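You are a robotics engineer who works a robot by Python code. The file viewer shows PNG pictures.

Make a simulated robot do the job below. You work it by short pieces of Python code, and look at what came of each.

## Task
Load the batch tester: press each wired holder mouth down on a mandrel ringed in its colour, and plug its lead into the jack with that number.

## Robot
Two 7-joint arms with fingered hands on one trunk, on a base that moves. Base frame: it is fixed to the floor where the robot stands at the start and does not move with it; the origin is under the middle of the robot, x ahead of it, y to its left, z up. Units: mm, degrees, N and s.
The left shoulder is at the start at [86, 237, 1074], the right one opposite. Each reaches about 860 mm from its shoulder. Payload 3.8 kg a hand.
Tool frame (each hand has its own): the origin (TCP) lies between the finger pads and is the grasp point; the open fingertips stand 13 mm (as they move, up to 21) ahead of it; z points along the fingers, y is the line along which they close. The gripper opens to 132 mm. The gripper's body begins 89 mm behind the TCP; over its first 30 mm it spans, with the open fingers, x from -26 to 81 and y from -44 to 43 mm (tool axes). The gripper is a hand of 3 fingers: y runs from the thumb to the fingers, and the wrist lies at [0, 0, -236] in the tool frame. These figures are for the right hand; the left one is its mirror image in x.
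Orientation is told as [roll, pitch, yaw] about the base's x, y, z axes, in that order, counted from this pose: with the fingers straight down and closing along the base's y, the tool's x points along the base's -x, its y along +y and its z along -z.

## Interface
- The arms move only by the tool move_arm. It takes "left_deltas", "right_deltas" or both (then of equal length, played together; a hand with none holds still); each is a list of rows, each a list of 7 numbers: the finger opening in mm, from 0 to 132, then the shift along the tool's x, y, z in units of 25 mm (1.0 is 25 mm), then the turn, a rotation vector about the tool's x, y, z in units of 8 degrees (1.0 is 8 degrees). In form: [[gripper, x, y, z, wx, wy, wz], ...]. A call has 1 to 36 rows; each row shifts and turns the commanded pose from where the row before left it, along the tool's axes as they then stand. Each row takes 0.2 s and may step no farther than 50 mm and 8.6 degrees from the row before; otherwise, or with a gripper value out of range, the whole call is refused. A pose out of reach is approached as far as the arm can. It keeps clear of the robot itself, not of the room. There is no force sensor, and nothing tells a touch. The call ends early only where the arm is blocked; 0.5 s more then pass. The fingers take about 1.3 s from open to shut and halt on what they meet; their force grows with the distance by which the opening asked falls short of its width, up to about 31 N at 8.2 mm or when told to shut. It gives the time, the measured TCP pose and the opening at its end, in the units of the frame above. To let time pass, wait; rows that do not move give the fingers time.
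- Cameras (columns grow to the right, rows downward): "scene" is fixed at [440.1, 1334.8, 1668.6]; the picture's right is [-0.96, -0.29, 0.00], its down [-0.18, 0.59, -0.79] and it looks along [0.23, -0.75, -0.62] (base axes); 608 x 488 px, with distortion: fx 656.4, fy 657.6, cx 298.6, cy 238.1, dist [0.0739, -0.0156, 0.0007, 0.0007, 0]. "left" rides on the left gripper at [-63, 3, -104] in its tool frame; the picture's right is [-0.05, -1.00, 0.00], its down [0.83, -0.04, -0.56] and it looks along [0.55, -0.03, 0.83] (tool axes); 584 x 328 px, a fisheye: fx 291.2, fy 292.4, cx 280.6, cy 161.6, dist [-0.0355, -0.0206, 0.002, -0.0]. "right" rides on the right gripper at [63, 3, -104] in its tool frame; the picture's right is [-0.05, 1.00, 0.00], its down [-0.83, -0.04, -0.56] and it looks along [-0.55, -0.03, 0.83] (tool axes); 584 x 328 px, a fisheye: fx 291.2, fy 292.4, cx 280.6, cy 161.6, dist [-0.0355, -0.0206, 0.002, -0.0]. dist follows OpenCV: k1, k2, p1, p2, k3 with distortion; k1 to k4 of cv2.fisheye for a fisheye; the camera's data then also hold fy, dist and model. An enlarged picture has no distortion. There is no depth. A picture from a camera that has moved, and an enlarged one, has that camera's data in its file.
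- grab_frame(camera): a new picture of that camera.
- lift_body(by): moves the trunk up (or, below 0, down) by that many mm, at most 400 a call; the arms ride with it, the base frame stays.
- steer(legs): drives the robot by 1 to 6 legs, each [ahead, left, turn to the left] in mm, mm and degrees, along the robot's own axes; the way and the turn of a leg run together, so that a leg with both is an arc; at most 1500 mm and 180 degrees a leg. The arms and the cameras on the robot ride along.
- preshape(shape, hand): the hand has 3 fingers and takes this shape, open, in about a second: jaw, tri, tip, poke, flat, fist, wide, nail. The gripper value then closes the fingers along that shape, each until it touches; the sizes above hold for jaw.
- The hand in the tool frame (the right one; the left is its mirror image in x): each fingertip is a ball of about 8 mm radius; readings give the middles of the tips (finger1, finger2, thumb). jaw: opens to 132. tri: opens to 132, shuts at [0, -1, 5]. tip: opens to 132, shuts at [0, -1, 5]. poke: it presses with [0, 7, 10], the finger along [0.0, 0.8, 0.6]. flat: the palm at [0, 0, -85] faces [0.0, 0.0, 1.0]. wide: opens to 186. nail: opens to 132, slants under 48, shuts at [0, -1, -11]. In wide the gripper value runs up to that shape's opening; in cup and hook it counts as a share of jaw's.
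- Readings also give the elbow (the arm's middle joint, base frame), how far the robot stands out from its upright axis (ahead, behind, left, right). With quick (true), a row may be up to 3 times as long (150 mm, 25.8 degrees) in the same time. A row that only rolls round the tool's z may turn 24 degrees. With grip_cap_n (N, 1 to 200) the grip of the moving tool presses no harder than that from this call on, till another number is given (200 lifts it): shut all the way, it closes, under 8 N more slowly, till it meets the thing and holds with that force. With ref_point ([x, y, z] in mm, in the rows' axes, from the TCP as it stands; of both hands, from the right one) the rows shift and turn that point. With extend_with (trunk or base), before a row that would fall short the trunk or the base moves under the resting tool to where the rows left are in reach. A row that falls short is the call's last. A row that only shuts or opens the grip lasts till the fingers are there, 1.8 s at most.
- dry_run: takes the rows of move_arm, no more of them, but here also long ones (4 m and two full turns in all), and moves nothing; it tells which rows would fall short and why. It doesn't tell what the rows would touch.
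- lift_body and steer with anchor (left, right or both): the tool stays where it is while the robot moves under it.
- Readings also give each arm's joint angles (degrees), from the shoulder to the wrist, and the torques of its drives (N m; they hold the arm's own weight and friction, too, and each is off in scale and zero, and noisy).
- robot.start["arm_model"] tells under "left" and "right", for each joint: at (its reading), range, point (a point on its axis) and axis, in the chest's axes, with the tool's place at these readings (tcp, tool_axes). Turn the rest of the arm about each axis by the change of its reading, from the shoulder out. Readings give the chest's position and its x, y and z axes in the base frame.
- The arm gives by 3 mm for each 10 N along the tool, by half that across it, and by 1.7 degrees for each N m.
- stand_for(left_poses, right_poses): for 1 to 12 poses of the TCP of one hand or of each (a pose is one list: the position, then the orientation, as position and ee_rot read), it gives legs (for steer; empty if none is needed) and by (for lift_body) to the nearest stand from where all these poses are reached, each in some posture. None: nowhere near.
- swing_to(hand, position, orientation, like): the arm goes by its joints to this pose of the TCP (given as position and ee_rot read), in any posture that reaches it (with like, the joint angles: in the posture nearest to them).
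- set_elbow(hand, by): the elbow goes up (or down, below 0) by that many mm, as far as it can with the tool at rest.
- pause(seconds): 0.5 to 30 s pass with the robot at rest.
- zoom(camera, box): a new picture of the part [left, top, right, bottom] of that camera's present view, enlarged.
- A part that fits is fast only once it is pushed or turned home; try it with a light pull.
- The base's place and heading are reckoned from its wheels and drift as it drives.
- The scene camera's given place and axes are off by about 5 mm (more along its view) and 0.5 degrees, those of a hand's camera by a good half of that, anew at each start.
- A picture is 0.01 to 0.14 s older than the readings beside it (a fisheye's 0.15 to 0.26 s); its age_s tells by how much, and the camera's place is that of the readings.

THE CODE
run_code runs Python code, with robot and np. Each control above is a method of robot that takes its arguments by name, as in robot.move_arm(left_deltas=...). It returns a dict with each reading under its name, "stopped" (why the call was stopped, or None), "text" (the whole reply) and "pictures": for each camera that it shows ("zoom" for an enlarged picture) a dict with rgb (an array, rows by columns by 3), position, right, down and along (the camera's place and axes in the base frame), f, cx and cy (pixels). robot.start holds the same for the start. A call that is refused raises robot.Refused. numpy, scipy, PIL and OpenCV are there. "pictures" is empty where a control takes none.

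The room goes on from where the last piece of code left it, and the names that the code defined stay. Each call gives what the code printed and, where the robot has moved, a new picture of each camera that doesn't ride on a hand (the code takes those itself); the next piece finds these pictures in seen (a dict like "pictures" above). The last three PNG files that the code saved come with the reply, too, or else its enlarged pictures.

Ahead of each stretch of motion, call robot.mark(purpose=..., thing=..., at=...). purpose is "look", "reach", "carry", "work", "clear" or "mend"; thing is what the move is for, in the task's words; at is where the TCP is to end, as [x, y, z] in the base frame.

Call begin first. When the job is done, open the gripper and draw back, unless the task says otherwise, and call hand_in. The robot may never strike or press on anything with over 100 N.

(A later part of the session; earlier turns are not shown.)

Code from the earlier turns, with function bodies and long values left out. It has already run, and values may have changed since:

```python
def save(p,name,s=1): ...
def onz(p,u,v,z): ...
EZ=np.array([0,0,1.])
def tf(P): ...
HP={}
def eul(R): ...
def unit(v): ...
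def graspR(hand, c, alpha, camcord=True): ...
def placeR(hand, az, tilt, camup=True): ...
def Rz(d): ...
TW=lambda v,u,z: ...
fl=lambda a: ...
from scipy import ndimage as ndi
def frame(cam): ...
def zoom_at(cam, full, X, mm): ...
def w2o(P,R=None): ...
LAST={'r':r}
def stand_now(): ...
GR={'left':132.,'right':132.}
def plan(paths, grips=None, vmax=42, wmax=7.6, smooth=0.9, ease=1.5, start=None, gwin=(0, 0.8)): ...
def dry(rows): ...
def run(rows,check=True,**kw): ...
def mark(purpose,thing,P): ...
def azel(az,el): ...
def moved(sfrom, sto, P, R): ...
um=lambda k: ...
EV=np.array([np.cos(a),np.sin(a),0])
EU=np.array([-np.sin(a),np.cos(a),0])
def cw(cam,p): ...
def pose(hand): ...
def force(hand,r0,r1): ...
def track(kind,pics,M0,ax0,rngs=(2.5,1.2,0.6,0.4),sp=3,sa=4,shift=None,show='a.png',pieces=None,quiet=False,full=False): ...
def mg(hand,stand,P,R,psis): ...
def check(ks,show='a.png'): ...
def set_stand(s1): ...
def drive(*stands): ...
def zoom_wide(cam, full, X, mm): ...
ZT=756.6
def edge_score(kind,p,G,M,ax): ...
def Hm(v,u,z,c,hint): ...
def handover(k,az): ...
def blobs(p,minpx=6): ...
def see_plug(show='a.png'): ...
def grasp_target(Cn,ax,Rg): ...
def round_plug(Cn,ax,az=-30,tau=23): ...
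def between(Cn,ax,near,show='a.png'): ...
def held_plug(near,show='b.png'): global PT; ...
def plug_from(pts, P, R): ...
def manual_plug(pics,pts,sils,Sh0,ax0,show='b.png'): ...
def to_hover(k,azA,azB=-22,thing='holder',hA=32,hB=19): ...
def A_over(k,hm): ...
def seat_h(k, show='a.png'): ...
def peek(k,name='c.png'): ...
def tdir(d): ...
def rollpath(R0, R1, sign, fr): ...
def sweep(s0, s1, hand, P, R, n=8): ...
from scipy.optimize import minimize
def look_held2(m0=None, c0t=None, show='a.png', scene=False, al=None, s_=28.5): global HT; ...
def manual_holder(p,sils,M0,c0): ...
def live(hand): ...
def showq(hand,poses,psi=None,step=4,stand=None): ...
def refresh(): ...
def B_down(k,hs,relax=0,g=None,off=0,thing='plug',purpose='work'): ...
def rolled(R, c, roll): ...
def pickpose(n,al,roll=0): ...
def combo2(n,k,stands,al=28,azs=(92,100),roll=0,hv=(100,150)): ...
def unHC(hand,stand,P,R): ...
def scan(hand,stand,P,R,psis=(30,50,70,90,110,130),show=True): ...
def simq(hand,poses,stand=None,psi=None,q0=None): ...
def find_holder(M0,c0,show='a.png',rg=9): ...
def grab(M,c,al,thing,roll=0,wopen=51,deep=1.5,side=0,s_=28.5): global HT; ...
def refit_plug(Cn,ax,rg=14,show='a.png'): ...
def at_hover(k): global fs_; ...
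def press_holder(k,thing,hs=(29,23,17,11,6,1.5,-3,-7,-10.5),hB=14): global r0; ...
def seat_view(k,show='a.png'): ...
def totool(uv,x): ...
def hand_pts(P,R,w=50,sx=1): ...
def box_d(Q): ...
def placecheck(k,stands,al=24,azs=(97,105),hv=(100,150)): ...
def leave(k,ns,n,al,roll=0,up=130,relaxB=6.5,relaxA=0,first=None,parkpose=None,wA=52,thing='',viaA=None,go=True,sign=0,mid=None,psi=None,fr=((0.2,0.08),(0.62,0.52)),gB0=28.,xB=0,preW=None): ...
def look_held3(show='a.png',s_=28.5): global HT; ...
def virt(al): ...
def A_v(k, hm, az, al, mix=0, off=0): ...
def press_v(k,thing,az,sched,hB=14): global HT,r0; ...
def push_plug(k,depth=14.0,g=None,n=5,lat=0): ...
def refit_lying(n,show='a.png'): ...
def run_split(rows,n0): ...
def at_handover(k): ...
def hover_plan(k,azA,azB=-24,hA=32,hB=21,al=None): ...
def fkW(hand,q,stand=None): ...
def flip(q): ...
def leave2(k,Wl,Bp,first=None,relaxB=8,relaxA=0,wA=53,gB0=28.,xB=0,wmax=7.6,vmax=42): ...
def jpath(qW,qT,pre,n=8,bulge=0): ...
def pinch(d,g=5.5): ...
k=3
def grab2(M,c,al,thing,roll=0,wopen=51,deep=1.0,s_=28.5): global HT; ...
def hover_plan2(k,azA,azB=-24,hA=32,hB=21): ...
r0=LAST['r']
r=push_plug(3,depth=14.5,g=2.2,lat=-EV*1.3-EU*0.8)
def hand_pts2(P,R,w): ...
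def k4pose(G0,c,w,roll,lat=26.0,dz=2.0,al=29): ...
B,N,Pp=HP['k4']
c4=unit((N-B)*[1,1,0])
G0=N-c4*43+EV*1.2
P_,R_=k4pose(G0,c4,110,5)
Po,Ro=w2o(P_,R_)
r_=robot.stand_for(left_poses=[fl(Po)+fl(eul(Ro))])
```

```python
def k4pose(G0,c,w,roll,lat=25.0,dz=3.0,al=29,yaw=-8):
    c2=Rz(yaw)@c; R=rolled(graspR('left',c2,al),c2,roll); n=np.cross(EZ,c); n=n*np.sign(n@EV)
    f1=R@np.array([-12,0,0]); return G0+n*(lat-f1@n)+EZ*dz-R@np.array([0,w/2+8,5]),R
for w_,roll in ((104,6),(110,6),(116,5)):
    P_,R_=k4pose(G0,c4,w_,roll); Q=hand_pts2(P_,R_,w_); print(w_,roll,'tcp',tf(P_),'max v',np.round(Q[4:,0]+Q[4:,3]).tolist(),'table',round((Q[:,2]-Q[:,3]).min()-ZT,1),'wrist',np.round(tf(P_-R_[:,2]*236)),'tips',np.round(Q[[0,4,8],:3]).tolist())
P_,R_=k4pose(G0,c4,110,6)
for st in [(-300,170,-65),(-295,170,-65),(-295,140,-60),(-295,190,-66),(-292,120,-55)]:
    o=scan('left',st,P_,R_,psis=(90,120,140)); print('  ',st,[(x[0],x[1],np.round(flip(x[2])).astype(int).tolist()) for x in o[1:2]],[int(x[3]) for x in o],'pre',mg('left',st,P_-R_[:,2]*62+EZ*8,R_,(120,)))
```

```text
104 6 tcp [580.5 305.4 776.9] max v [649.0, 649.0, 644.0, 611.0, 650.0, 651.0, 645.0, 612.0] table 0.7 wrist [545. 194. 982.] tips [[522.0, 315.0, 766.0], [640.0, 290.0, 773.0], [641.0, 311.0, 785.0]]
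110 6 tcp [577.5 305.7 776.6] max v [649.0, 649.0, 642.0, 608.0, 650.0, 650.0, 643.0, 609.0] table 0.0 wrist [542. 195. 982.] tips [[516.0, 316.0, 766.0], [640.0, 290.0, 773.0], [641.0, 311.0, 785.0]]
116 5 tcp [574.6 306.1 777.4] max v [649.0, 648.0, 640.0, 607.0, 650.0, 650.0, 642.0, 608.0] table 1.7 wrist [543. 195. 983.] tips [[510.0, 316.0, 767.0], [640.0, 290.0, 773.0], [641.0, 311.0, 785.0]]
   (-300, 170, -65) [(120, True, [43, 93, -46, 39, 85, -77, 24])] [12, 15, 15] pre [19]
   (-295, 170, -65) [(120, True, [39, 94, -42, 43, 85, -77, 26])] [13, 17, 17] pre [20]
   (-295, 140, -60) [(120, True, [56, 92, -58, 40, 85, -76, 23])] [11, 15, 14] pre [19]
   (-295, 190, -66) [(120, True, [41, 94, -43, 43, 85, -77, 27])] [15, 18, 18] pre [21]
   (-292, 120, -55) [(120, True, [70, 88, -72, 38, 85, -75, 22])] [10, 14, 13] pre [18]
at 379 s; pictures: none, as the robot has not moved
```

```python
p=robot.start['pictures']['left']; print('side wall at floor',tf(onz(p,22/1.3,150/1.3,0)),tf(onz(p,58/1.3,250/1.3,0)))
ns=(-295,180,-65); Pk,Rk=k4pose(G0,c4,110,5,dz=3.5); preW=(Pk-Rk[:,2]*62+EZ*8-EV*18,Rk); sn=stand_now(); pre=moved(ns,sn,*preW); print(tf(pre[0]))
Pl,Rl=pose('left'); qT=flip(scan('left',sn,*pre,psis=(115,))[0][2]); print(qT)
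Pw=Pl-Rl[:,2]*95+EU*20+EZ*25; qW=simq('left',[(Pl-Rl[:,2]*50,Rl),(Pw,Rl)],psi=146)[-1][:7]
Bp=(TW(130,80,1020),placeR('right',-38,18,False))
for bl in (EZ*95-EV*40,EZ*95):
    Wl=[(Pl-Rl[:,2]*55,Rl),(Pw,Rl)]+jpath(qW,qT,pre,bulge=bl)
    rows,poses=leave2(3,Wl,Bp,relaxB=7.5,wA=110,vmax=44); ok=dry(rows); print(len(rows['left']),ok)
    if ok: break
print(np.round([tf(p[0]) for p in poses['left'][::3]])); print(sweep(sn,ns,'left',*pre,n=6)); print(sweep(sn,ns,'right',*Bp,n=6)[:,3:])
```

```text
side wall at floor [ -83.3 2056.     0. ] [-697.5 2193.2    0. ]
[ -33.9 1158.1  840.2]
[ 28.8 101.4 -24.3  55.7  83.4 -87.   32.1]
33 True
[[  -0.  163.  845.]
 [  12.  242.  924.]
 [ 100.  307.  942.]
 [ 163.  415.  908.]
 [ 195.  533.  866.]
 [ 198.  658.  826.]
 [ 175.  783.  798.]
 [ 136.  905.  781.]
 [  75. 1020.  787.]
 [  -1. 1119.  822.]]
[[-388.  383.   -6.  -34. 1158.  840.]
 [-359.  358.  -16.  122. 1061.  840.]
 [-334.  328.  -26.  260.  938.  840.]
 [-315.  294.  -36.  375.  794.  840.]
 [-302.  257.  -45.  463.  633.  840.]
 [-295.  219.  -55.  522.  458.  840.]
 [-295.  180.  -65.  551.  276.  840.]]
[[ 130.   80. 1020.]
 [ 100.  -29. 1020.]
 [  52. -132. 1020.]
 [ -13. -225. 1020.]
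 [ -93. -306. 1020.]
 [-185. -371. 1020.]
 [-288. -420. 1020.]]
at 379 s; pictures: scene
```

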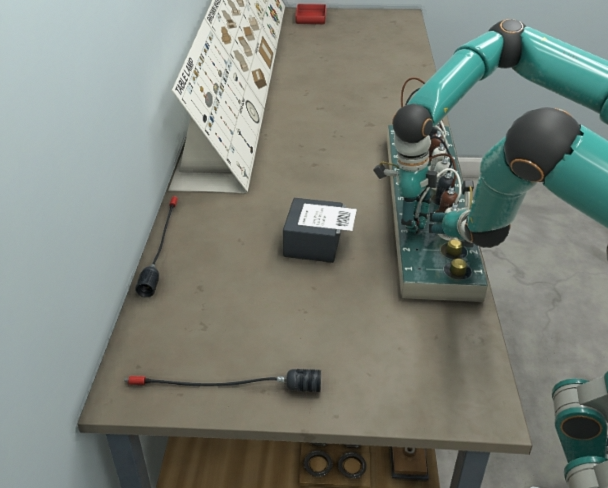

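```python
for bl in (EZ*160-EV*60,EZ*150-EV*30,EZ*140):
    Wl=[(Pl-Rl[:,2]*55,Rl),(Pw,Rl)]+jpath(qW,qT,pre,bulge=bl)
    rows,poses=leave2(3,Wl,Bp,relaxB=7.5,wA=110,vmax=44); ok=dry(rows); print(len(rows['left']),ok)
    if ok: break
print(np.round([tf(p[0]) for p in poses['left'][::3]]))
if ok and len(rows['left'])<=36:
    mark('clear','white holder and its plug at station 3',pre[0]); r=run(rows); check([3,4])
```

```text
33 True
[[  -0.  163.  845.]
 [   3.  240.  932.]
 [  74.  295.  992.]
 [ 140.  403.  974.]
 [ 174.  522.  934.]
 [ 180.  646.  891.]
 [ 162.  770.  854.]
 [ 128.  892.  825.]
 [  72. 1010.  815.]
 [  -1. 1116.  829.]]
rows 33
t 387.8 stopped None stand [-388.   383.5   -6.1] trunk [-374.0, 108.0]
  left [ -34.  1156.3  838.7] w 107.6 q [ 112.  107. -123.   60.   96.  -77.   33.] swivel 131 elbow [-167.  911. 1146.]
  right [ 130.7   79.4 1020.3] w 39.8 q [129.  66. -86.  64. -58. 108. -27.] swivel 98 elbow [ -84.  -51. 1191.]
at 388 s; pictures: scene, a.png
```

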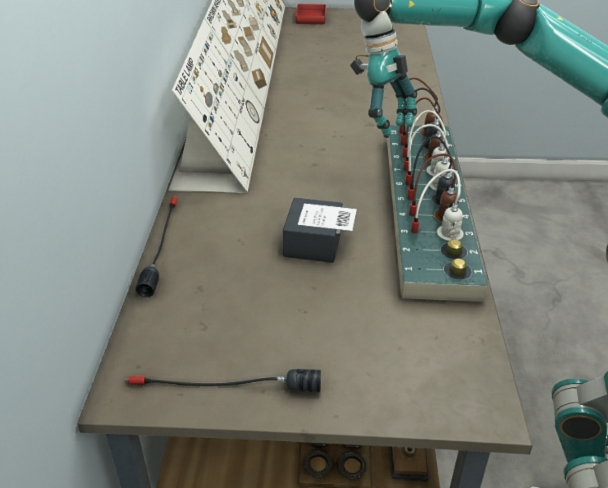

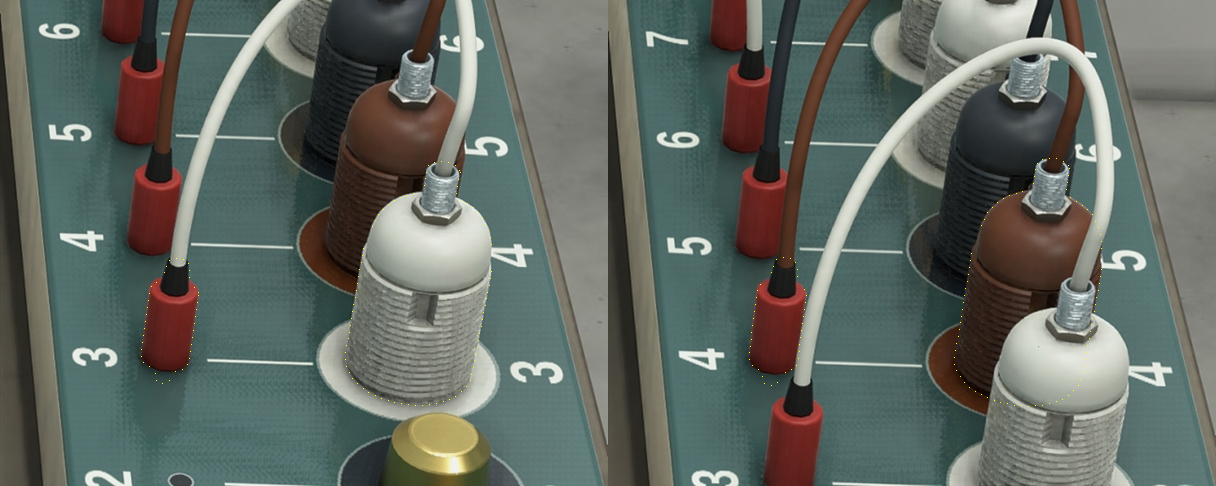

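```python
mark('reach','black holder for station 2',preW[0]); r=drive(ns)
```

```text
legs [[ 202.8 -116.6  -58.9]]
by wheels [-293.7  183.   -68. ]
t 391.1 stopped None stand [-295.  180.  -65.] trunk [-373.0, 108.0]
  left [541.6 280.4 838.9] w 107.6 q [ 112.  107. -123.   60.   96.  -77.   33.] swivel 131 elbow [ 263.  270. 1146.]
  right [-296.1 -416.2 1019.8] w 39.9 q [129.  66. -86.  64. -58. 108. -27.] swivel 98 elbow [-521. -300. 1189.]
at 391 s; pictures: scene
```

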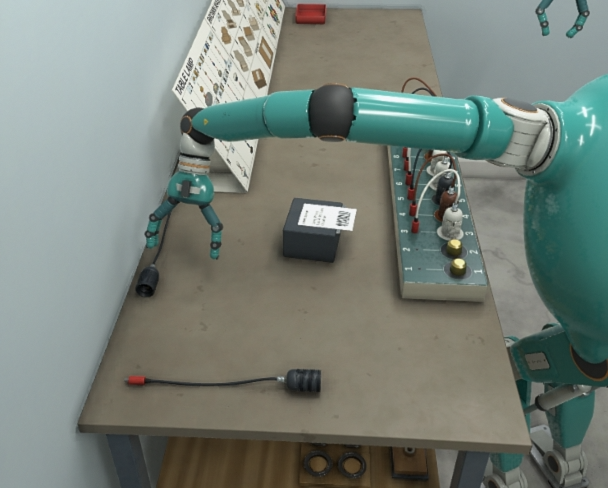

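```python
k=2; refresh(); fl1=cw('left',frame('left')); save(np.vstack([fl1['rgb'],frame('right')['rgb']]),'b.png',1.4)
B,N,Pp=HP['k4']; M,c=find_holder(N-c4*74,c4,rg=21)
```

```text
settle left [ 3.6 -0.1  0.9]
  settle right [-0.2 -0.2  1.2]
holder base [612.7 345.3 774.9] tilt v,u deg [  0.3 -57.3] n [97] good 79 view shifts [-0. -0.]
  axis az -89.7 el 1.2 grip point [612.8 316.8 775.5] table+19.2 = 775.8 vs guess [-0.2 14.3 -0.9]
at 391 s; pictures: b.png, a.png
```

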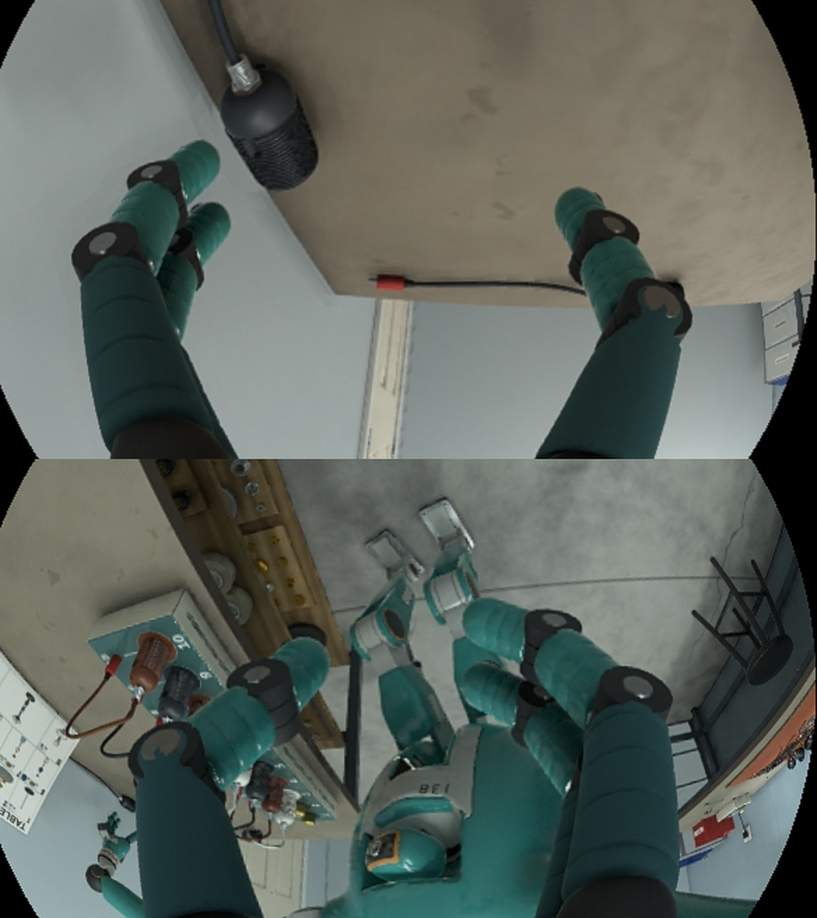

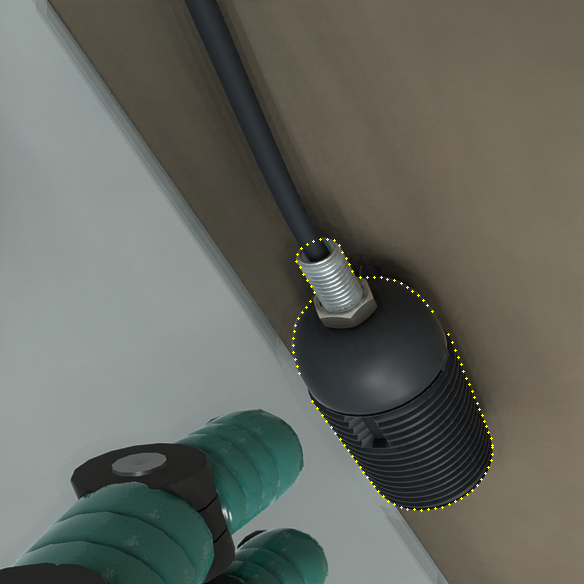

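```python
z1=cw('left',zoom_at('left',fl1,N-c4*38,55)); print([tf(onz(z1,*uv,ZT)) for uv in ((50,0),(290,352),(440,583))])
c4=unit(c*[1,1,0]); G0=M+c*31; G0[2]=775.8; Pk,Rk=k4pose(G0,c4,108,5,dz=3.5); Ph=Pk-Rk[:,2]*30-EV*3
Q=hand_pts2(Ph,Rk,108); print(tf(Pk),np.round(Q[4:,0]+Q[4:,3]),simq('left',[(Ph,Rk),(Pk,Rk)]))
rows,poses=plan({'left':[(Ph,Rk)]},{'left':110},vmax=20); mark('reach','black holder for station 2',Pk); r=run(rows)
```

```text
[array([653.1, 232.7, 756.6]), array([652.5, 320.3, 756.6]), array([655.3, 472.9, 756.6])]
[576.9 320.3 778.3] [640. 640. 634. 601. 641. 642. 636. 603.] [[  56.  101.  -68.   48.   96.  -75.   26.    1.  273.  267. 1103.]
 [  51.   97.  -64.   42.   96.  -73.   24.    1.  275.  263. 1078.]]
rows 5
t 392.4 stopped None stand [-294.9  179.9  -65. ] trunk [-373.0, 108.0]
  left [567.7 305.8 802.4] w 107.6 q [ 100.  100. -126.   47.  111.  -68.   24.] swivel 147 elbow [ 275.  239. 1119.]
  right [-295.9 -416.3 1019.9] w 39.9 q [129.  66. -86.  64. -58. 108. -27.] swivel 98 elbow [-517. -302. 1186.]
at 392 s; pictures: scene, 1762_zoom.png
```

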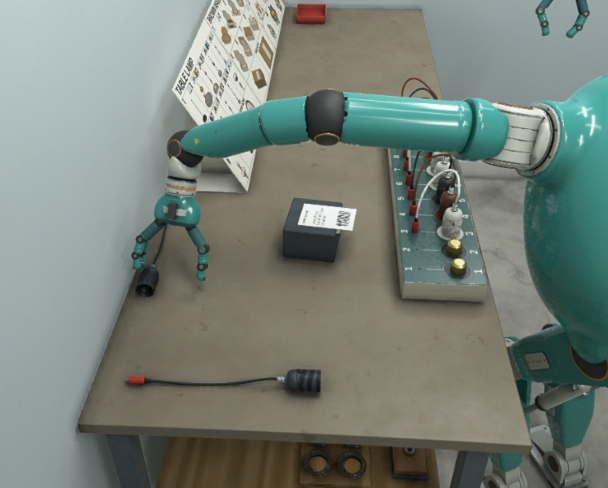

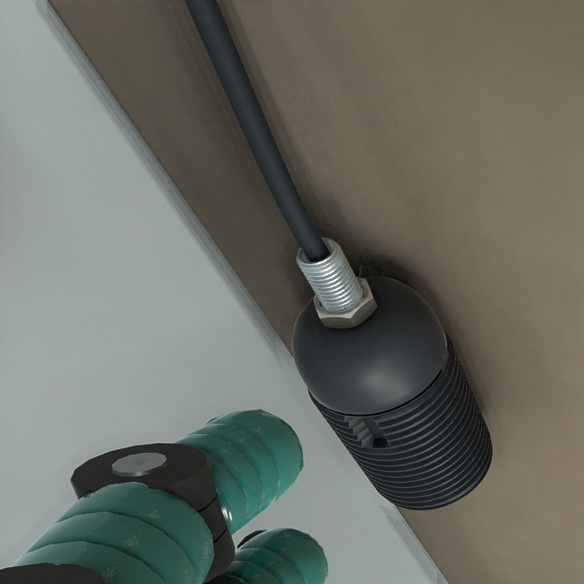

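```python
refresh(); Mo=M.copy(); M,c=find_holder(M,c4,rg=7.5); fl2=cw('left',frame('left')); z1=cw('left',zoom_at('left',fl2,Mo+c4*36,55))
fs_=cw('scene',frame('scene')); save(zoom_at('scene',fs_,TW(600,300,800),85),'b.png',1.6); print(LAST['r']['left_fingertips'])
```

```text
settle left [3.  0.6 1.2]
  settle right [-0.2 -0.2  1.2]
holder base [615.7 348.9 771.2] tilt v,u deg [  0.7 -57.3] n [94] good 74 view shifts [-0. -0.]
  axis az -89.3 el 0.9 grip point [616.1 320.4 771.6] table+19.2 = 775.8 vs guess [ 3.1  3.6 -3.7]
[[-11.6, 62.0, 5.1], [11.8, 61.6, 5.2], [-0.4, -64.2, 4.2]]
at 392 s; pictures: a.png, b.png
```

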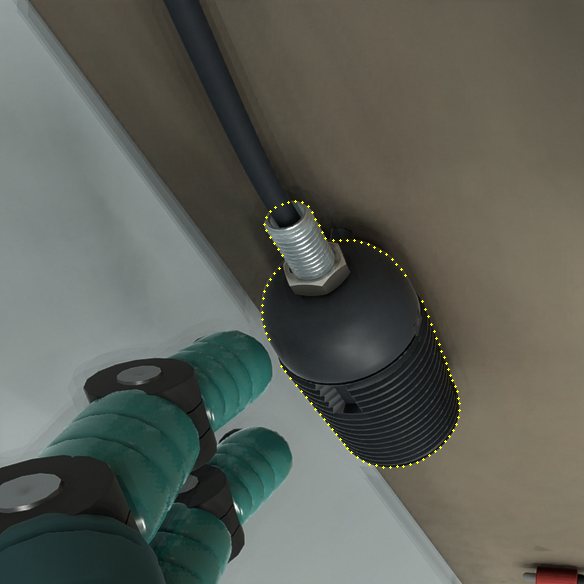

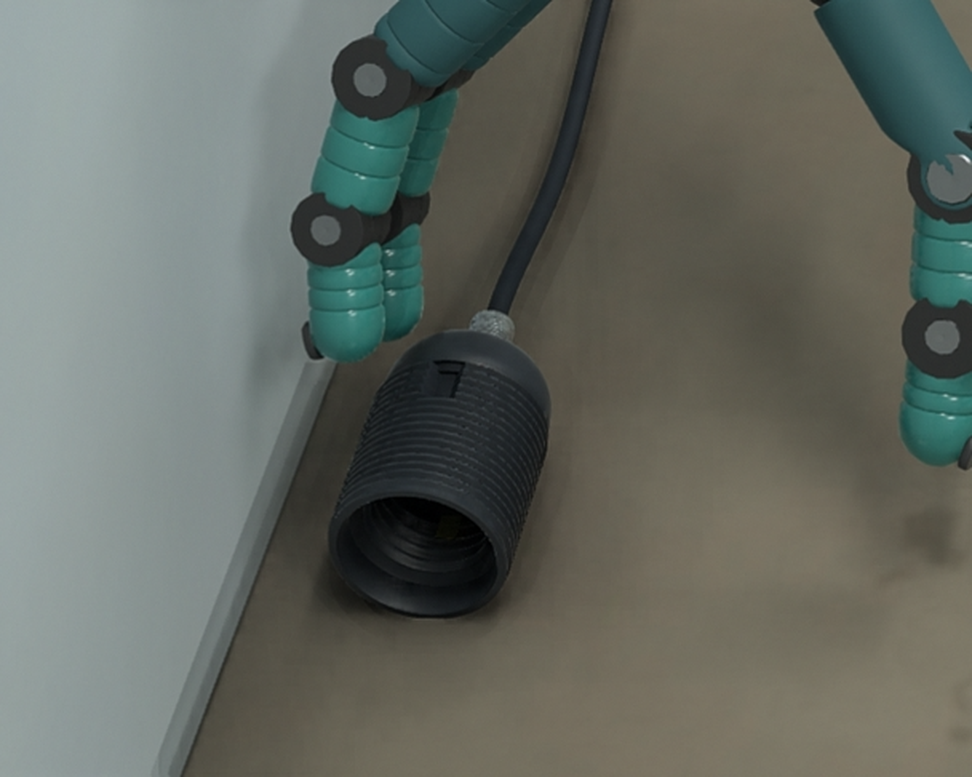

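```python
import inspect
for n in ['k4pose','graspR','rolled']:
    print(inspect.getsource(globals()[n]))
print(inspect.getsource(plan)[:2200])
P,R=pose('left'); print(tf(P),tf(M),tdir(c),tf(M+c*31))
Pk,Rk=k4pose(M+c*31,c4,108,5,dz=3.5); print(tf(Pk),tdir(Rk[:,2]),tdir(Rk[:,1]))
print(np.round(hand_pts2(Pk,Rk,108),1))
zz=zoom_at('left',cw('left',frame('left')),M+c*31,110)
```

```text
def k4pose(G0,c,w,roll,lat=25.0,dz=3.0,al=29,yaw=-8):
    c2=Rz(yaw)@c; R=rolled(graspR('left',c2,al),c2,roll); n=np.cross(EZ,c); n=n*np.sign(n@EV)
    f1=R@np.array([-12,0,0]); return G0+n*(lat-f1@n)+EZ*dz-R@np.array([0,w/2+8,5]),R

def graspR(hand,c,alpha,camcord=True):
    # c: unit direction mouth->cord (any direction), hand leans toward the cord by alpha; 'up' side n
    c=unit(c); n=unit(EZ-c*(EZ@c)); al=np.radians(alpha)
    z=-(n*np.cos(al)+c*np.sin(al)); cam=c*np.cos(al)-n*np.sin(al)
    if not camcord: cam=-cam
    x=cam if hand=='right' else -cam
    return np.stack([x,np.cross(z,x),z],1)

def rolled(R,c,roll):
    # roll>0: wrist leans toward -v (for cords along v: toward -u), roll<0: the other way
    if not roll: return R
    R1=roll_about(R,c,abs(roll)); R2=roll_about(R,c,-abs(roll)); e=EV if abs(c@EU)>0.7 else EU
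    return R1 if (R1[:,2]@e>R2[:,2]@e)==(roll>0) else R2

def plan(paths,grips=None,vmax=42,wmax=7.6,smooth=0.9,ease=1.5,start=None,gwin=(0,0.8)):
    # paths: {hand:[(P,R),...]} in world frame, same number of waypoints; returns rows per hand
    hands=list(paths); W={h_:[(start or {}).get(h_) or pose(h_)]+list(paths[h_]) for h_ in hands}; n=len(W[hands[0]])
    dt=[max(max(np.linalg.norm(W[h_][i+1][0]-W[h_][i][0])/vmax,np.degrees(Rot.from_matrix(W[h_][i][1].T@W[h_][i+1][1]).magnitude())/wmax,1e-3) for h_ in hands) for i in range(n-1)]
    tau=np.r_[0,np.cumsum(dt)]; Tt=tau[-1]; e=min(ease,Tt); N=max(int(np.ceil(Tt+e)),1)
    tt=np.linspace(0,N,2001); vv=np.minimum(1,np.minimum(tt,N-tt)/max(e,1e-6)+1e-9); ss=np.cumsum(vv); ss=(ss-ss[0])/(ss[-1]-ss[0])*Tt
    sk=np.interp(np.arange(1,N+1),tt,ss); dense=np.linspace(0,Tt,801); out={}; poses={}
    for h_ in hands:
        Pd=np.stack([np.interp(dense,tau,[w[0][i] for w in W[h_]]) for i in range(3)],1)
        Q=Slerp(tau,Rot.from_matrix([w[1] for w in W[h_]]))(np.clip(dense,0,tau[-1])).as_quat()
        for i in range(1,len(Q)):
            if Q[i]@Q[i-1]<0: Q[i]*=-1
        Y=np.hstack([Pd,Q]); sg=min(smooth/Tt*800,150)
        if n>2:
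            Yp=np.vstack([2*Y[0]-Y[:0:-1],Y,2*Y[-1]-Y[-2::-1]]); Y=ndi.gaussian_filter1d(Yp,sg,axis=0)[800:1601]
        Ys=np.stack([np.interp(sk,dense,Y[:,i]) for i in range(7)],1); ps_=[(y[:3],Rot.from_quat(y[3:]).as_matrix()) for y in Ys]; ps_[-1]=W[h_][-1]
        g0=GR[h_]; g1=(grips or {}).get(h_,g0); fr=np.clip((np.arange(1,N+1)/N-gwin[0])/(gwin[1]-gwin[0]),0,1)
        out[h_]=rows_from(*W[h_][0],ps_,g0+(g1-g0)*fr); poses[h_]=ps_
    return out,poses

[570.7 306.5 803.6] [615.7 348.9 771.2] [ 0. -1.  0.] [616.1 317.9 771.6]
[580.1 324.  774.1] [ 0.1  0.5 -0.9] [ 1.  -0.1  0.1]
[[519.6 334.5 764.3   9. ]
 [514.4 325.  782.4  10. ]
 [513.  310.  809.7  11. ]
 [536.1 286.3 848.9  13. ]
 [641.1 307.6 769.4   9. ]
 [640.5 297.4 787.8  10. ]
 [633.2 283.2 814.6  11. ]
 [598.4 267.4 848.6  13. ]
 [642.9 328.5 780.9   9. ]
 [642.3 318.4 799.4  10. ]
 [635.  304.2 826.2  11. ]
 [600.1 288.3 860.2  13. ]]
at 392 s; pictures: 1775_zoom.png
```

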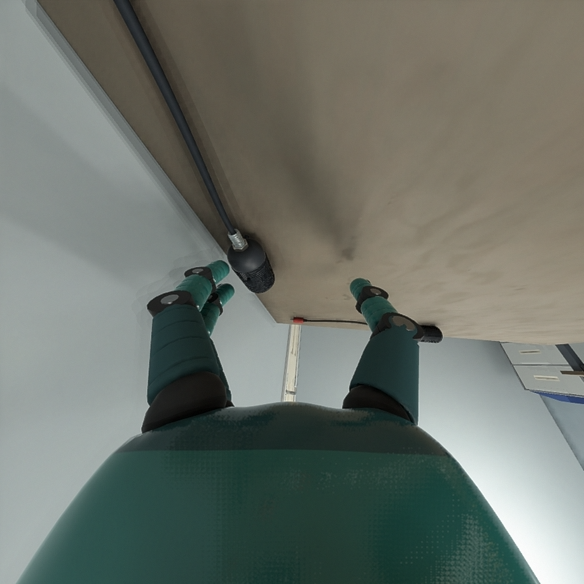

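```python
G0=M+c*31
Pk,Rk=k4pose(G0,c4,108,5,dz=4.5)
P,R=pose('left')
rows,poses=plan({'left':[(Pk-Rk[:,2]*14+EV*1.5,Rk),(Pk,Rk)]},{'left':110},vmax=13,smooth=0.4,ease=1.5)
print(len(rows['left']))
mark('reach','black wired holder',Pk); r=run(rows)
P,R=pose('left'); print(tdir(P-Pk)); print(np.round(hand_pts2(P,R,r['left_opening'] if 'left_opening' in r else 108),1)[[0,4,8]])
```

```text
5
rows 5
t 393.7 stopped None stand [-295.   179.8  -65.1] trunk [-373.0, 108.0]
  left [576.6 321.3 776.6] w 107.6 q [  89.   95. -125.   40.  121.  -64.   18.] swivel 157 elbow [ 274.  229. 1096.]
  right [-295.9 -417.2 1020.3] w 39.9 q [129.  66. -86.  64. -58. 108. -27.] swivel 98 elbow [-517. -302. 1186.]
[-3.5 -2.7  1.5]
[[516.1 331.9 767.3   9. ]
 [637.6 304.8 771.5   9. ]
 [639.5 325.8 783.1   9. ]]
at 394 s; pictures: scene
```

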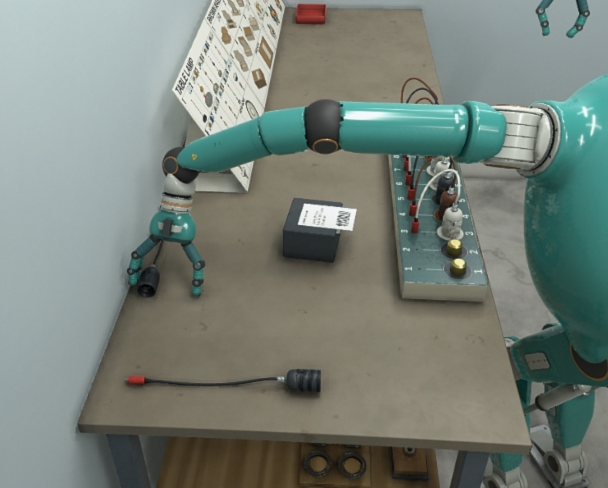

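```python
refresh()
P,R=pose('left'); print(tf(P))
M,c=find_holder(M,unit(c*[1,1,0]),rg=6)
zz=zoom_at('left',cw('left',frame('left')),M+c*31,90)
print(np.round(hand_pts2(P,R,107.6),1)[[0,4,8]])
```

```text
settle left [2.9 0.8 2. ]
  settle right [0.9 0.6 0.3]
[579.5 322.2 778.6]
holder base [613.  355.1 772. ] tilt v,u deg [  2.1 -57.2] n [56] good 17 view shifts [-0. -0.]
  axis az -87.8 el -2.8 grip point [614.1 326.6 770.6] table+19.2 = 775.8 vs guess [-2.7  6.2  0.9]
[[519.1 332.8 769.2   9. ]
 [640.2 305.7 773.6   9. ]
 [642.1 326.7 785.1   9. ]]
at 394 s; pictures: a.png
```

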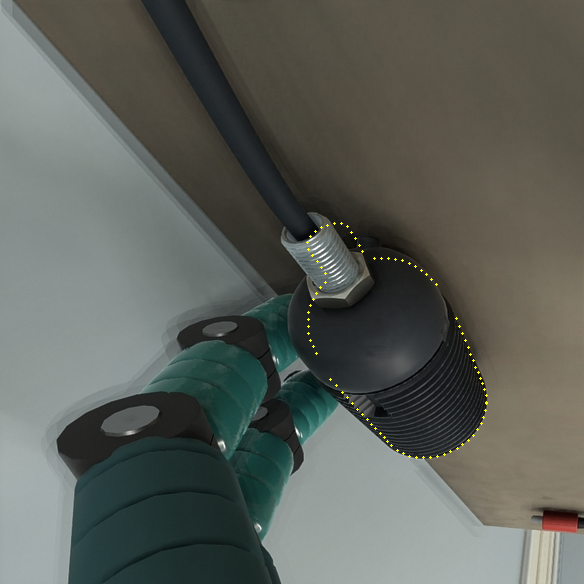

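```python
z1=cw('left',zoom_at('left',cw('left',frame('left')),M+c*40,60)); G=ndi.gaussian_filter(np.sqrt(z1['rgb'].astype(float)+4),(2.5,2.5,0))
cands=[]
for az_ in (-96,-93,-90,-87):
  c0=azel(az_,0)
  for dv in np.arange(608,622,1.5):
    for du in np.arange(332,358,2):
      for dz in (770,772,774,776,778):
        M0=TW(dv,du,dz); cands.append((edge_score('holder',z1,G,M0,c0),az_,dv,du,dz))
cands.sort(reverse=True); print(np.round(cands[:8],2))
res_=[track('holder',[z1],TW(*x[2:]),azel(x[1],0),rngs=(2,1.2,.6,.4),sp=3,sa=3,show=None,quiet=True,full=True) for x in cands[:8]]
sc_=[edge_score('holder',z1,G,x[0],x[1]) for x in res_]; print(np.round(sc_,2)); b=res_[int(np.argmax(sc_))]
M,c=track('holder',[z1],b[0],b[1],rngs=(.6,.4),show='a.png'); print(tf(M),np.round([c@EV,c@EU,c[2]],3),tf(M+c*31))
```

```text
[[  1.7 -87.  609.5 346.  776. ]
 [  1.7 -87.  611.  348.  774. ]
 [  1.6 -87.  611.  352.  774. ]
 [  1.6 -87.  611.  350.  774. ]
 [  1.6 -87.  612.5 352.  772. ]
 [  1.6 -87.  611.  348.  776. ]
 [  1.6 -87.  612.5 348.  774. ]
 [  1.6 -87.  612.5 350.  774. ]]
[1.6 1.6 1.6 1.6 1.7 1.6 1.6 1.6]
holder base [611.  347.2 774.5] tilt v,u deg [  2.1 -57.2] n [75] good 48 view shifts [ 0. -0.]
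[611.  347.2 774.5] [ 0. -1.  0.] [612.1 316.2 775.1]
at 394 s; pictures: a.png
```

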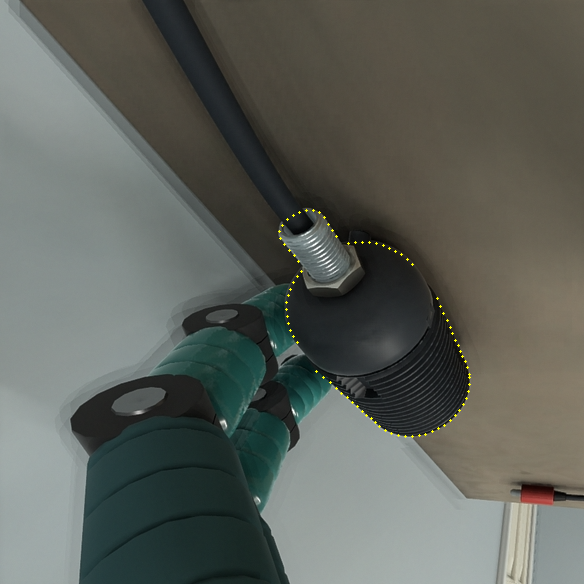

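```python
P,R=pose('left')
d=R.T@(-EZ*0.25)/25
rows={'left':[[g_]+fl(d)+[0,0,0] for g_ in (100,90,80,70,60,50)]+[[0.,0,0,0,0,0,0]]}
mark('reach','black wired holder',P-EZ*1.5); r=run(rows,check=False)
print(r['left_fingertips'])
```

```text
rows 7
t 399.4 stopped None stand [-294.9  179.8  -65. ] trunk [-373.0, 108.0]
  left [578.5 322.4 775.4] w 36.5 q [  89.   96. -125.   41.  120.  -62.   19.] swivel 156 elbow [ 275.  231. 1103.]
  right [-295.4 -417.  1020.4] w 39.9 q [129.  66. -86.  64. -58. 108. -27.] swivel 98 elbow [-517. -302. 1186.]
[[-12.1, 25.3, 2.9], [12.1, 23.6, 3.7], [-0.4, -22.2, 2.0]]
at 400 s; pictures: scene
```

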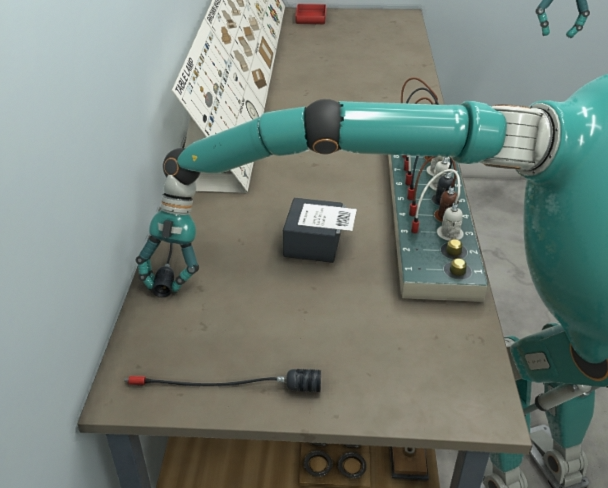

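```python
refresh()
HT={'m':np.array([24.5,-1.5,19.]),'c':unit(np.array([-0.87,0.02,-0.49]))}
M,c=look_held3()
print(tf(M),np.round([c@EV,c@EU,c[2]],3))
```

```text
settle left [1.6 0.1 0.4]
  settle right [0.9 0.5 0.3]
holder base [580.5 357.3 771.2] tilt v,u deg [ -4.2 -56.9] n [43] good 23 view shifts [ 0. -0.]
  in tool [28.3 -4.7 20.2] [-0.829, 0.071, -0.554] grip s 34.1 axis at pads [-0.  -2.3  1.3] [np.float64(1.24), np.float64(1.19), np.float64(1.23), np.float64(1.19), np.float64(1.12)]
[580.5 357.3 771.2] [-0.1 -1.   0.1]
at 400 s; pictures: a.png
```

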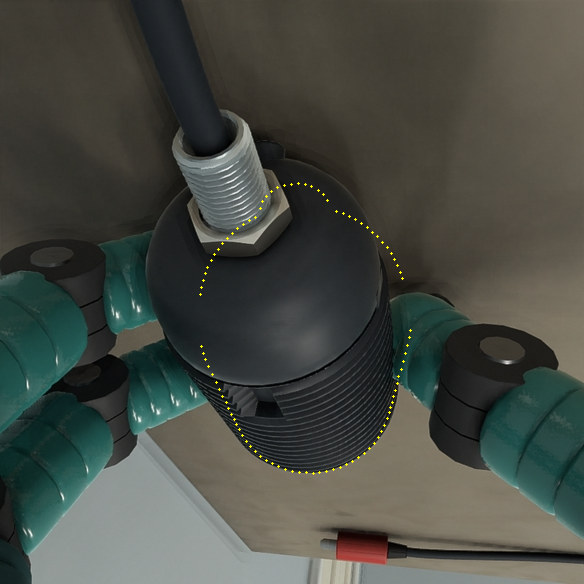

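```python
def wide_held(show='a.png',ss=(16,19,22,25,28,31),yy=(-0.16,-0.08,0,0.08,0.16),pp=(-4,0,4),al=29):
    global HT
    P,R=pose('left'); c0t=np.array([-np.cos(np.radians(al)),0,-np.sin(np.radians(al))]); g0=np.array([0,0,4.])
    pz=cw('left',zoom_at('left',cw('left',frame('left')),P+R@(g0+c0t*12),50)); G=ndi.gaussian_filter(np.sqrt(pz['rgb'].astype(float)+4),(2.5,2.5,0)); e1=np.cross([0,1,0],c0t); ey=np.array([0,1.,0])
    def un(x):
        cc=unit(c0t+e1*x[3]/40+ey*x[4]/40); return P+R@(g0+e1*x[1]+ey*x[2]-cc*x[0]),R@cc
    sc=lambda x:-edge_score('holder',pz,G,*un(x))
    X=[np.array([s_,b,y_,p_*0.7,w_*40]) for s_ in ss for b in(-4,-2,0,2,4) for y_ in(-4,-2,0,2) for p_ in pp for w_ in yy]; X.sort(key=sc)
    outs=[minimize(sc,x,method='Nelder-Mead',options=dict(maxfev=200,initial_simplex=np.vstack([x,x+np.eye(5)*1.2]))) for x in X[:8]]; b=min(outs,key=lambda o:o.fun)
    M,c=track('holder',[pz],*un(b.x),rngs=(1,.6,.4),show=show); HT={'m':R.T@(M-P),'c':R.T@c}; s0=-HT['m'][0]/HT['c'][0]
    print('  in tool',HT['m'],np.round(HT['c'],3).tolist(),'grip s',round(s0,1),'axis at pads',HT['m']+HT['c']*s0,np.round([-o.fun for o in outs],2).tolist()); return M,c
M,c=wide_held()
print(tf(M),np.round([c@EV,c@EU,c[2]],3).tolist())
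```

```text
holder base [578.9 345.1 775.6] tilt v,u deg [  3.8 -57.1] n [94] good 70 view shifts [ 0. -0.]
  in tool [19.5 -4.2 10.5] [-0.851, 0.203, -0.484] grip s 22.9 axis at pads [ 0.   0.5 -0.6] [1.42, 1.56, 1.38, 1.29, 1.35, 1.35, 1.54, 1.5]
[578.9 345.1 775.6] [0.066, -0.997, 0.038]
at 400 s; pictures: a.png
```

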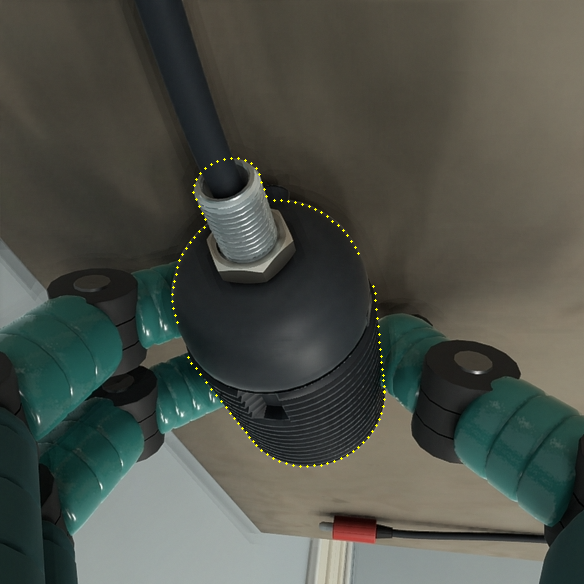

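```python
cc=unit(c*[1,1,0]); P,R=pose('left')
for roll,yaw in ((5,0),(5,-2),(3,-2),(0,-2)):
    c2=Rz(yaw)@cc; R2=rolled(graspR('left',c2,29),c2,roll); G=M+c*29.5-EZ*2.0-R2@np.array([0,-0.45,4.5])
    rows,poses=plan({'left':[(G,R2)]},{'left':50},vmax=16,ease=1.2)
    print(roll,yaw,len(rows['left']),dry(rows),tdir(G-P)); showq('left',poses['left'],step=9)
```

```text
5 0 3 True [ 1.1 -9.1  2.8]
0 [85, 94, -121, 37, 121, -65, 20, 1, 279, 224, 1091] [580, 320, 776]
2 [72, 85, -108, 17, 125, -77, 18, 0, 280, 203, 1080] [581, 313, 779]
5 -2 3 True [ 1.  -9.1  2.8]
0 [86, 94, -122, 38, 121, -64, 20, 1, 279, 225, 1093] [580, 320, 776]
2 [75, 85, -112, 18, 125, -75, 17, 1, 279, 198, 1043] [581, 313, 779]
3 -2 3 True [ 1.1 -9.1  2.8]
0 [85, 94, -121, 37, 121, -65, 19, 1, 279, 224, 1090] [580, 320, 776]
2 [66, 69, -112, 12, 136, -87, 0, 0, 274, 182, 1007] [581, 313, 779]
0 -2 3 True [ 1.3 -9.1  2.7]
0 [83, 93, -119, 35, 122, -66, 18, 1, 280, 222, 1085] [580, 320, 776]
2 [83, 95, -118, 32, 125, -77, 19, 0, 279, 207, 1042] [581, 313, 779]
at 400 s; pictures: scene
```

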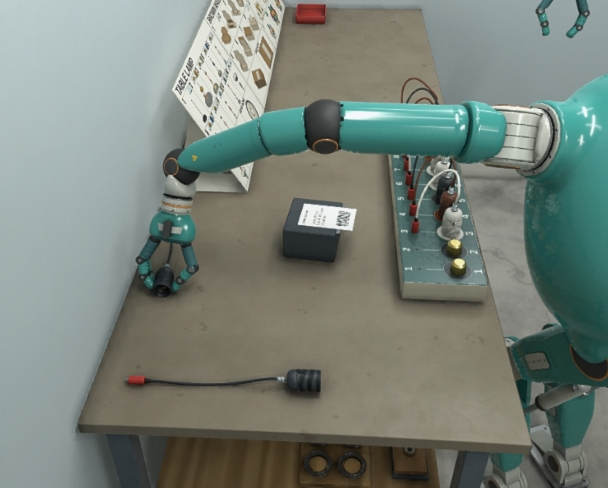

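```python
roll,yaw=9,-2
c2=Rz(yaw)@cc; R2=rolled(graspR('left',c2,29),c2,roll); G=M+c*29.5-EZ*2.5-R2@np.array([0,-0.45,4.5])
GR['left']=50
rows,poses=plan({'left':[(G,R2)]},{'left':50},vmax=16,ease=1.2); showq('left',poses['left'],step=9)
rows['left']=[[50.,0,0,0,0,0,0]]+rows['left']+[[0.,0,0,0,0,0,0]]
mark('reach','black wired holder',G); r=run(rows)
print(r['left_fingertips'])
```

```text
0 [88, 95, -124, 41, 120, -63, 22, 1, 278, 227, 1098] [580, 320, 776]
2 [86, 93, -122, 36, 120, -66, 28, 1, 280, 216, 1087] [581, 313, 778]
rows 5
t 402.7 stopped None stand [-294.9  179.9  -65. ] trunk [-373.0, 108.0]
  left [577.2 314.  777.9] w 30.1 q [  87.   92. -124.   34.  123.  -67.   27.] swivel 158 elbow [ 279.  213. 1082.]
  right [-295.3 -416.9 1020.4] w 39.9 q [129.  66. -86.  64. -58. 108. -27.] swivel 98 elbow [-519. -302. 1187.]
[[-12.2, 19.9, 4.9], [12.2, 20.8, 5.2], [-0.3, -26.1, 4.2]]
at 403 s; pictures: scene
```

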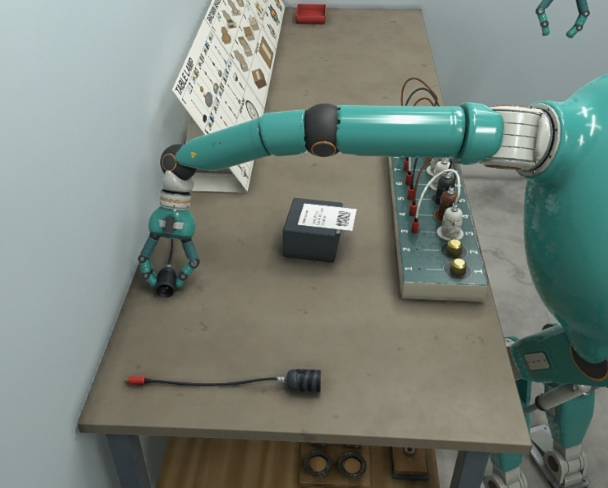

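```python
refresh()
M,c=wide_held(ss=(23,26,29,32,35),yy=(-0.08,-0.04,0,0.04,0.08))
print(tf(M),np.round([c@EV,c@EU,c[2]],3).tolist())
```

```text
settle left [ 2.1 -0.3 -0.8]
  settle right [-0.3  1.1 -0.2]
holder base [571.7 344.5 773.6] tilt v,u deg [  6.6 -56.9] n [88] good 59 view shifts [ 0. -0.]
  in tool [25.8 -7.2 17.2] [-0.866, 0.087, -0.492] grip s 29.8 axis at pads [ 0.  -4.6  2.5] [1.62, 1.64, 1.57, 1.62, 1.63, 1.5, 1.58, 1.53]
[571.7 344.5 773.6] [0.115, -0.993, 0.021]
at 403 s; pictures: a.png
```

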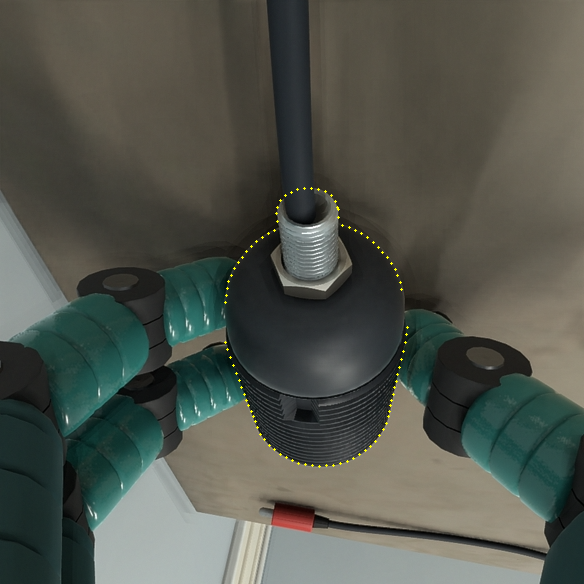

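```python
k=2; sn=stand_now(); ps=(-380,445,-5)
Hf=Hm(95,um(k)+145,1108,EZ,azel(93,0)); fin=moved(ps,sn,*Hf)
P,R=pose('left'); print(tf(fin[0]),tf(fin[0]+fin[1]@HT['m']))
W=[(P-R[:,2]*50+EZ*60-EV*8,R),Hm(480,270,1015,azel(-88,32),azel(85,-25)),Hm(265,60,1108,azel(-95,66),azel(65,15)),fin]
for w in W: print(np.round(tf(w[0])),np.round(tf(w[0]+w[1]@HT['m'])),np.round([w[1][:,2]@EV,w[1][:,2]@EU,w[1][2,2]],2).tolist())
rows,poses=plan({'left':W},vmax=42,wmax=7.6); print(len(rows['left']),dry(rows)); showq('left',poses['left'],step=2)
for (P_,R_) in poses['left'][::2]:
    N_=P_+R_@(HT['m']+HT['c']*74); print(np.round(tf(N_)).astype(int).tolist(),end=' ')
```

```text
[-131.2 -279.2 1139.4] [-135.4 -276.5 1108. ]
[566. 289. 880.] [558. 320. 877.] [0.11, 0.49, -0.86]
[ 486.  243. 1030.] [ 480.  270. 1015.] [-0.6, 0.06, -0.8]
[ 269.   47. 1137.] [ 265.   60. 1108.] [-0.34, -0.52, -0.78]
[-131. -279. 1139.] [-135. -276. 1108.] [-0.73, -0.47, -0.49]
DRY {'left hand would fall short': 'row 7, 8, 9, 10, 11 (row 7: the arm is stretched; short by 10.0 mm and 3.0 degrees; another posture of the arm reaches the last pose; with extend_with the robot looks for a place from which the rows are in reach)'}
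33 False
0 [93, 93, -130, 37, 122, -67, 28, 1, 279, 214, 1099] [578, 311, 790]
2 [131, 95, -166, 44, 124, -71, 27, 1, 269, 212, 1159] [567, 294, 861]
4 [139, 94, -173, 36, 134, -82, 12, 1, 265, 209, 1173] [550, 280, 909]
6 [125, 91, -160, 14, 143, -102, -7, 0, 270, 249, 1137] [532, 270, 944]
8 [205, 50, -251, 130, -19, 6, -537, 0, 65, 227, 1403] [513, 259, 979]
10 [197, 70, -240, 72, -17, 800, -563, 0, 90, 177, 1390] [493, 246, 1014]
12 [95, 98, -135, 12, -18, 1581, -568, 0, 267, 244, 1153] [454, 214, 1045]
14 [183, 86, -215, 40, 175, 1325, -373, 1, 228, 227, 1261] [398, 164, 1073]
16 [205, 72, -231, 69, 186, 1343, -370, 1, 165, 254, 1336] [342, 113, 1101]
18 [212, 60, -233, 88, 195, 1356, -369, 1, 107, 268, 1377] [284, 61, 1127]
20 [215, 54, -228, 100, 202, 1364, -370, 1, 74, 269, 1394] [223, 10, 1137]
22 [214, 52, -218, 108, 207, 1370, -370, 1, 63, 261, 1401] [160, -41, 1138]
24 [212, 52, -207, 112, 213, 1376, -370, 1, 62, 246, 1403] [97, -93, 1138]
26 [207, 53, -193, 114, 218, 1383, -371, 1, 67, 218, 1402] [34, -144, 1138]
28 [198, 53, -178, 113, 224, 1390, -374, 1, 73, 177, 1398] [-29, -196, 1139]
30 [188, 50, -163, 108, 230, 1394, -377, 1, 71, 124, 1388] [-92, -247, 1139]
32 [182, 47, -155, 103, 233, 1396, -378, 1, 64, 89, 1378] [-131, -279, 1139]
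32 [182, 47, -155, 103, 233, 1396, -378, 1, 64, 89, 1378] [-131, -279, 1139]
[578, 268, 788] [567, 251, 860] [548, 238, 911] [528, 228, 953] [508, 219, 994] [489, 209, 1035] [451, 181, 1072] [395, 135, 1104] [337, 89, 1136] [278, 43, 1165] [217, -5, 1176] [153, -53, 1178] [90, -102, 1179] [28, -150, 1180] [-35, -198, 1181] [-97, -246, 1182] [-135, -276, 1182] def at_handover(k):
    refresh(); relocate('right',um(k)); reg('right',um(k),rng=5); look_held(show='c.png')
    Cn,ax=see_plug(); return Cn,ax

at 403 s; pictures: scene
```

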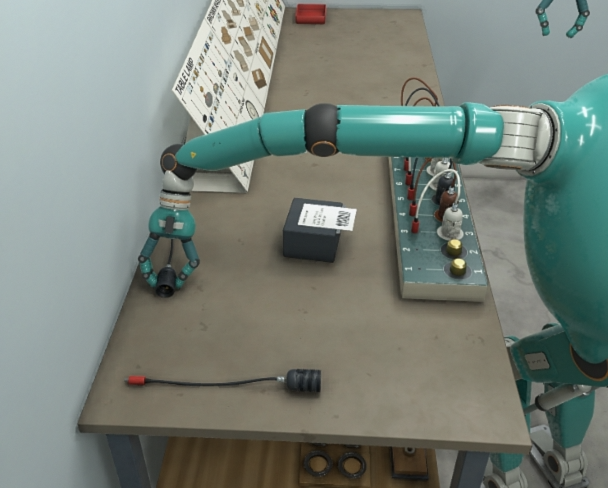

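```python
def zt(R): return np.round([R[:,2]@EV,R[:,2]@EU,R[2,2]],2).tolist()
print(zt(fin[1]),zt(R))
```

```text
[-0.73, -0.47, -0.49] [0.11, 0.49, -0.86]
at 403 s; pictures: none, as the robot has not moved
```

```python
W=[(P-R[:,2]*48+EZ*58-EV*22,R),Hm(465,275,1015,azel(-88,32),azel(100,56)),Hm(265,60,1108,azel(-95,66),azel(65,15)),fin]
for w in W: print(np.round(tf(w[0])),np.round(tf(w[0]+w[1]@HT['m'])),zt(w[1]))
rows,poses=plan({'left':W},vmax=42,wmax=7.6); print(len(rows['left']),dry(rows)); showq('left',poses['left'],step=2)
for (P_,R_) in poses['left'][::2]:
    N_=P_+R_@(HT['m']+HT['c']*74); print(np.round(tf(N_)).astype(int).tolist(),end=' ')
```

```text
[552. 290. 877.] [544. 321. 873.] [0.11, 0.49, -0.86]
[ 470.  250. 1034.] [ 465.  275. 1015.] [0.07, -0.04, -1.0]
[ 269.   47. 1137.] [ 265.   60. 1108.] [-0.34, -0.52, -0.78]
[-131. -279. 1139.] [-135. -276. 1108.] [-0.73, -0.47, -0.49]
28 True
0 [95, 94, -132, 39, 122, -66, 29, 1, 279, 215, 1103] [576, 311, 790]
2 [150, 95, -184, 52, 123, -67, 32, 1, 261, 222, 1185] [553, 293, 865]
4 [192, 88, -224, 63, 136, -66, 25, 1, 225, 251, 1261] [519, 274, 939]
6 [209, 78, -240, 69, 153, -68, 13, 1, 183, 277, 1313] [481, 253, 1008]
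8 [213, 70, -243, 75, 167, -72, 4, 1, 149, 285, 1344] [432, 211, 1053]
10 [214, 64, -241, 82, 178, -75, -1, 1, 123, 283, 1364] [377, 156, 1082]
12 [215, 60, -238, 88, 188, -78, -6, 1, 102, 279, 1378] [321, 100, 1110]
14 [215, 56, -233, 94, 197, -79, -9, 1, 85, 273, 1388] [264, 45, 1133]
16 [215, 53, -225, 103, 203, -74, -10, 1, 68, 267, 1397] [200, -9, 1137]
18 [214, 52, -214, 110, 209, -68, -10, 1, 61, 256, 1402] [136, -61, 1138]
20 [210, 53, -201, 114, 215, -61, -10, 1, 64, 236, 1403] [71, -114, 1138]
22 [203, 53, -186, 114, 221, -54, -12, 1, 70, 202, 1401] [6, -167, 1139]
24 [194, 52, -171, 111, 227, -48, -15, 1, 73, 153, 1394] [-59, -220, 1139]
26 [184, 48, -157, 105, 232, -44, -18, 1, 66, 99, 1381] [-121, -271, 1139]
27 [182, 47, -155, 103, 233, -44, -18, 1, 64, 89, 1378] [-131, -279, 1139]
[577, 268, 788] [554, 250, 864] [518, 232, 946] [478, 214, 1026] [427, 176, 1077] [370, 126, 1112] [314, 76, 1145] [257, 27, 1171] [194, -22, 1177] [129, -72, 1179] [64, -122, 1180] [0, -171, 1181] [-64, -221, 1181] [-125, -268, 1182]
at 403 s; pictures: scene
```

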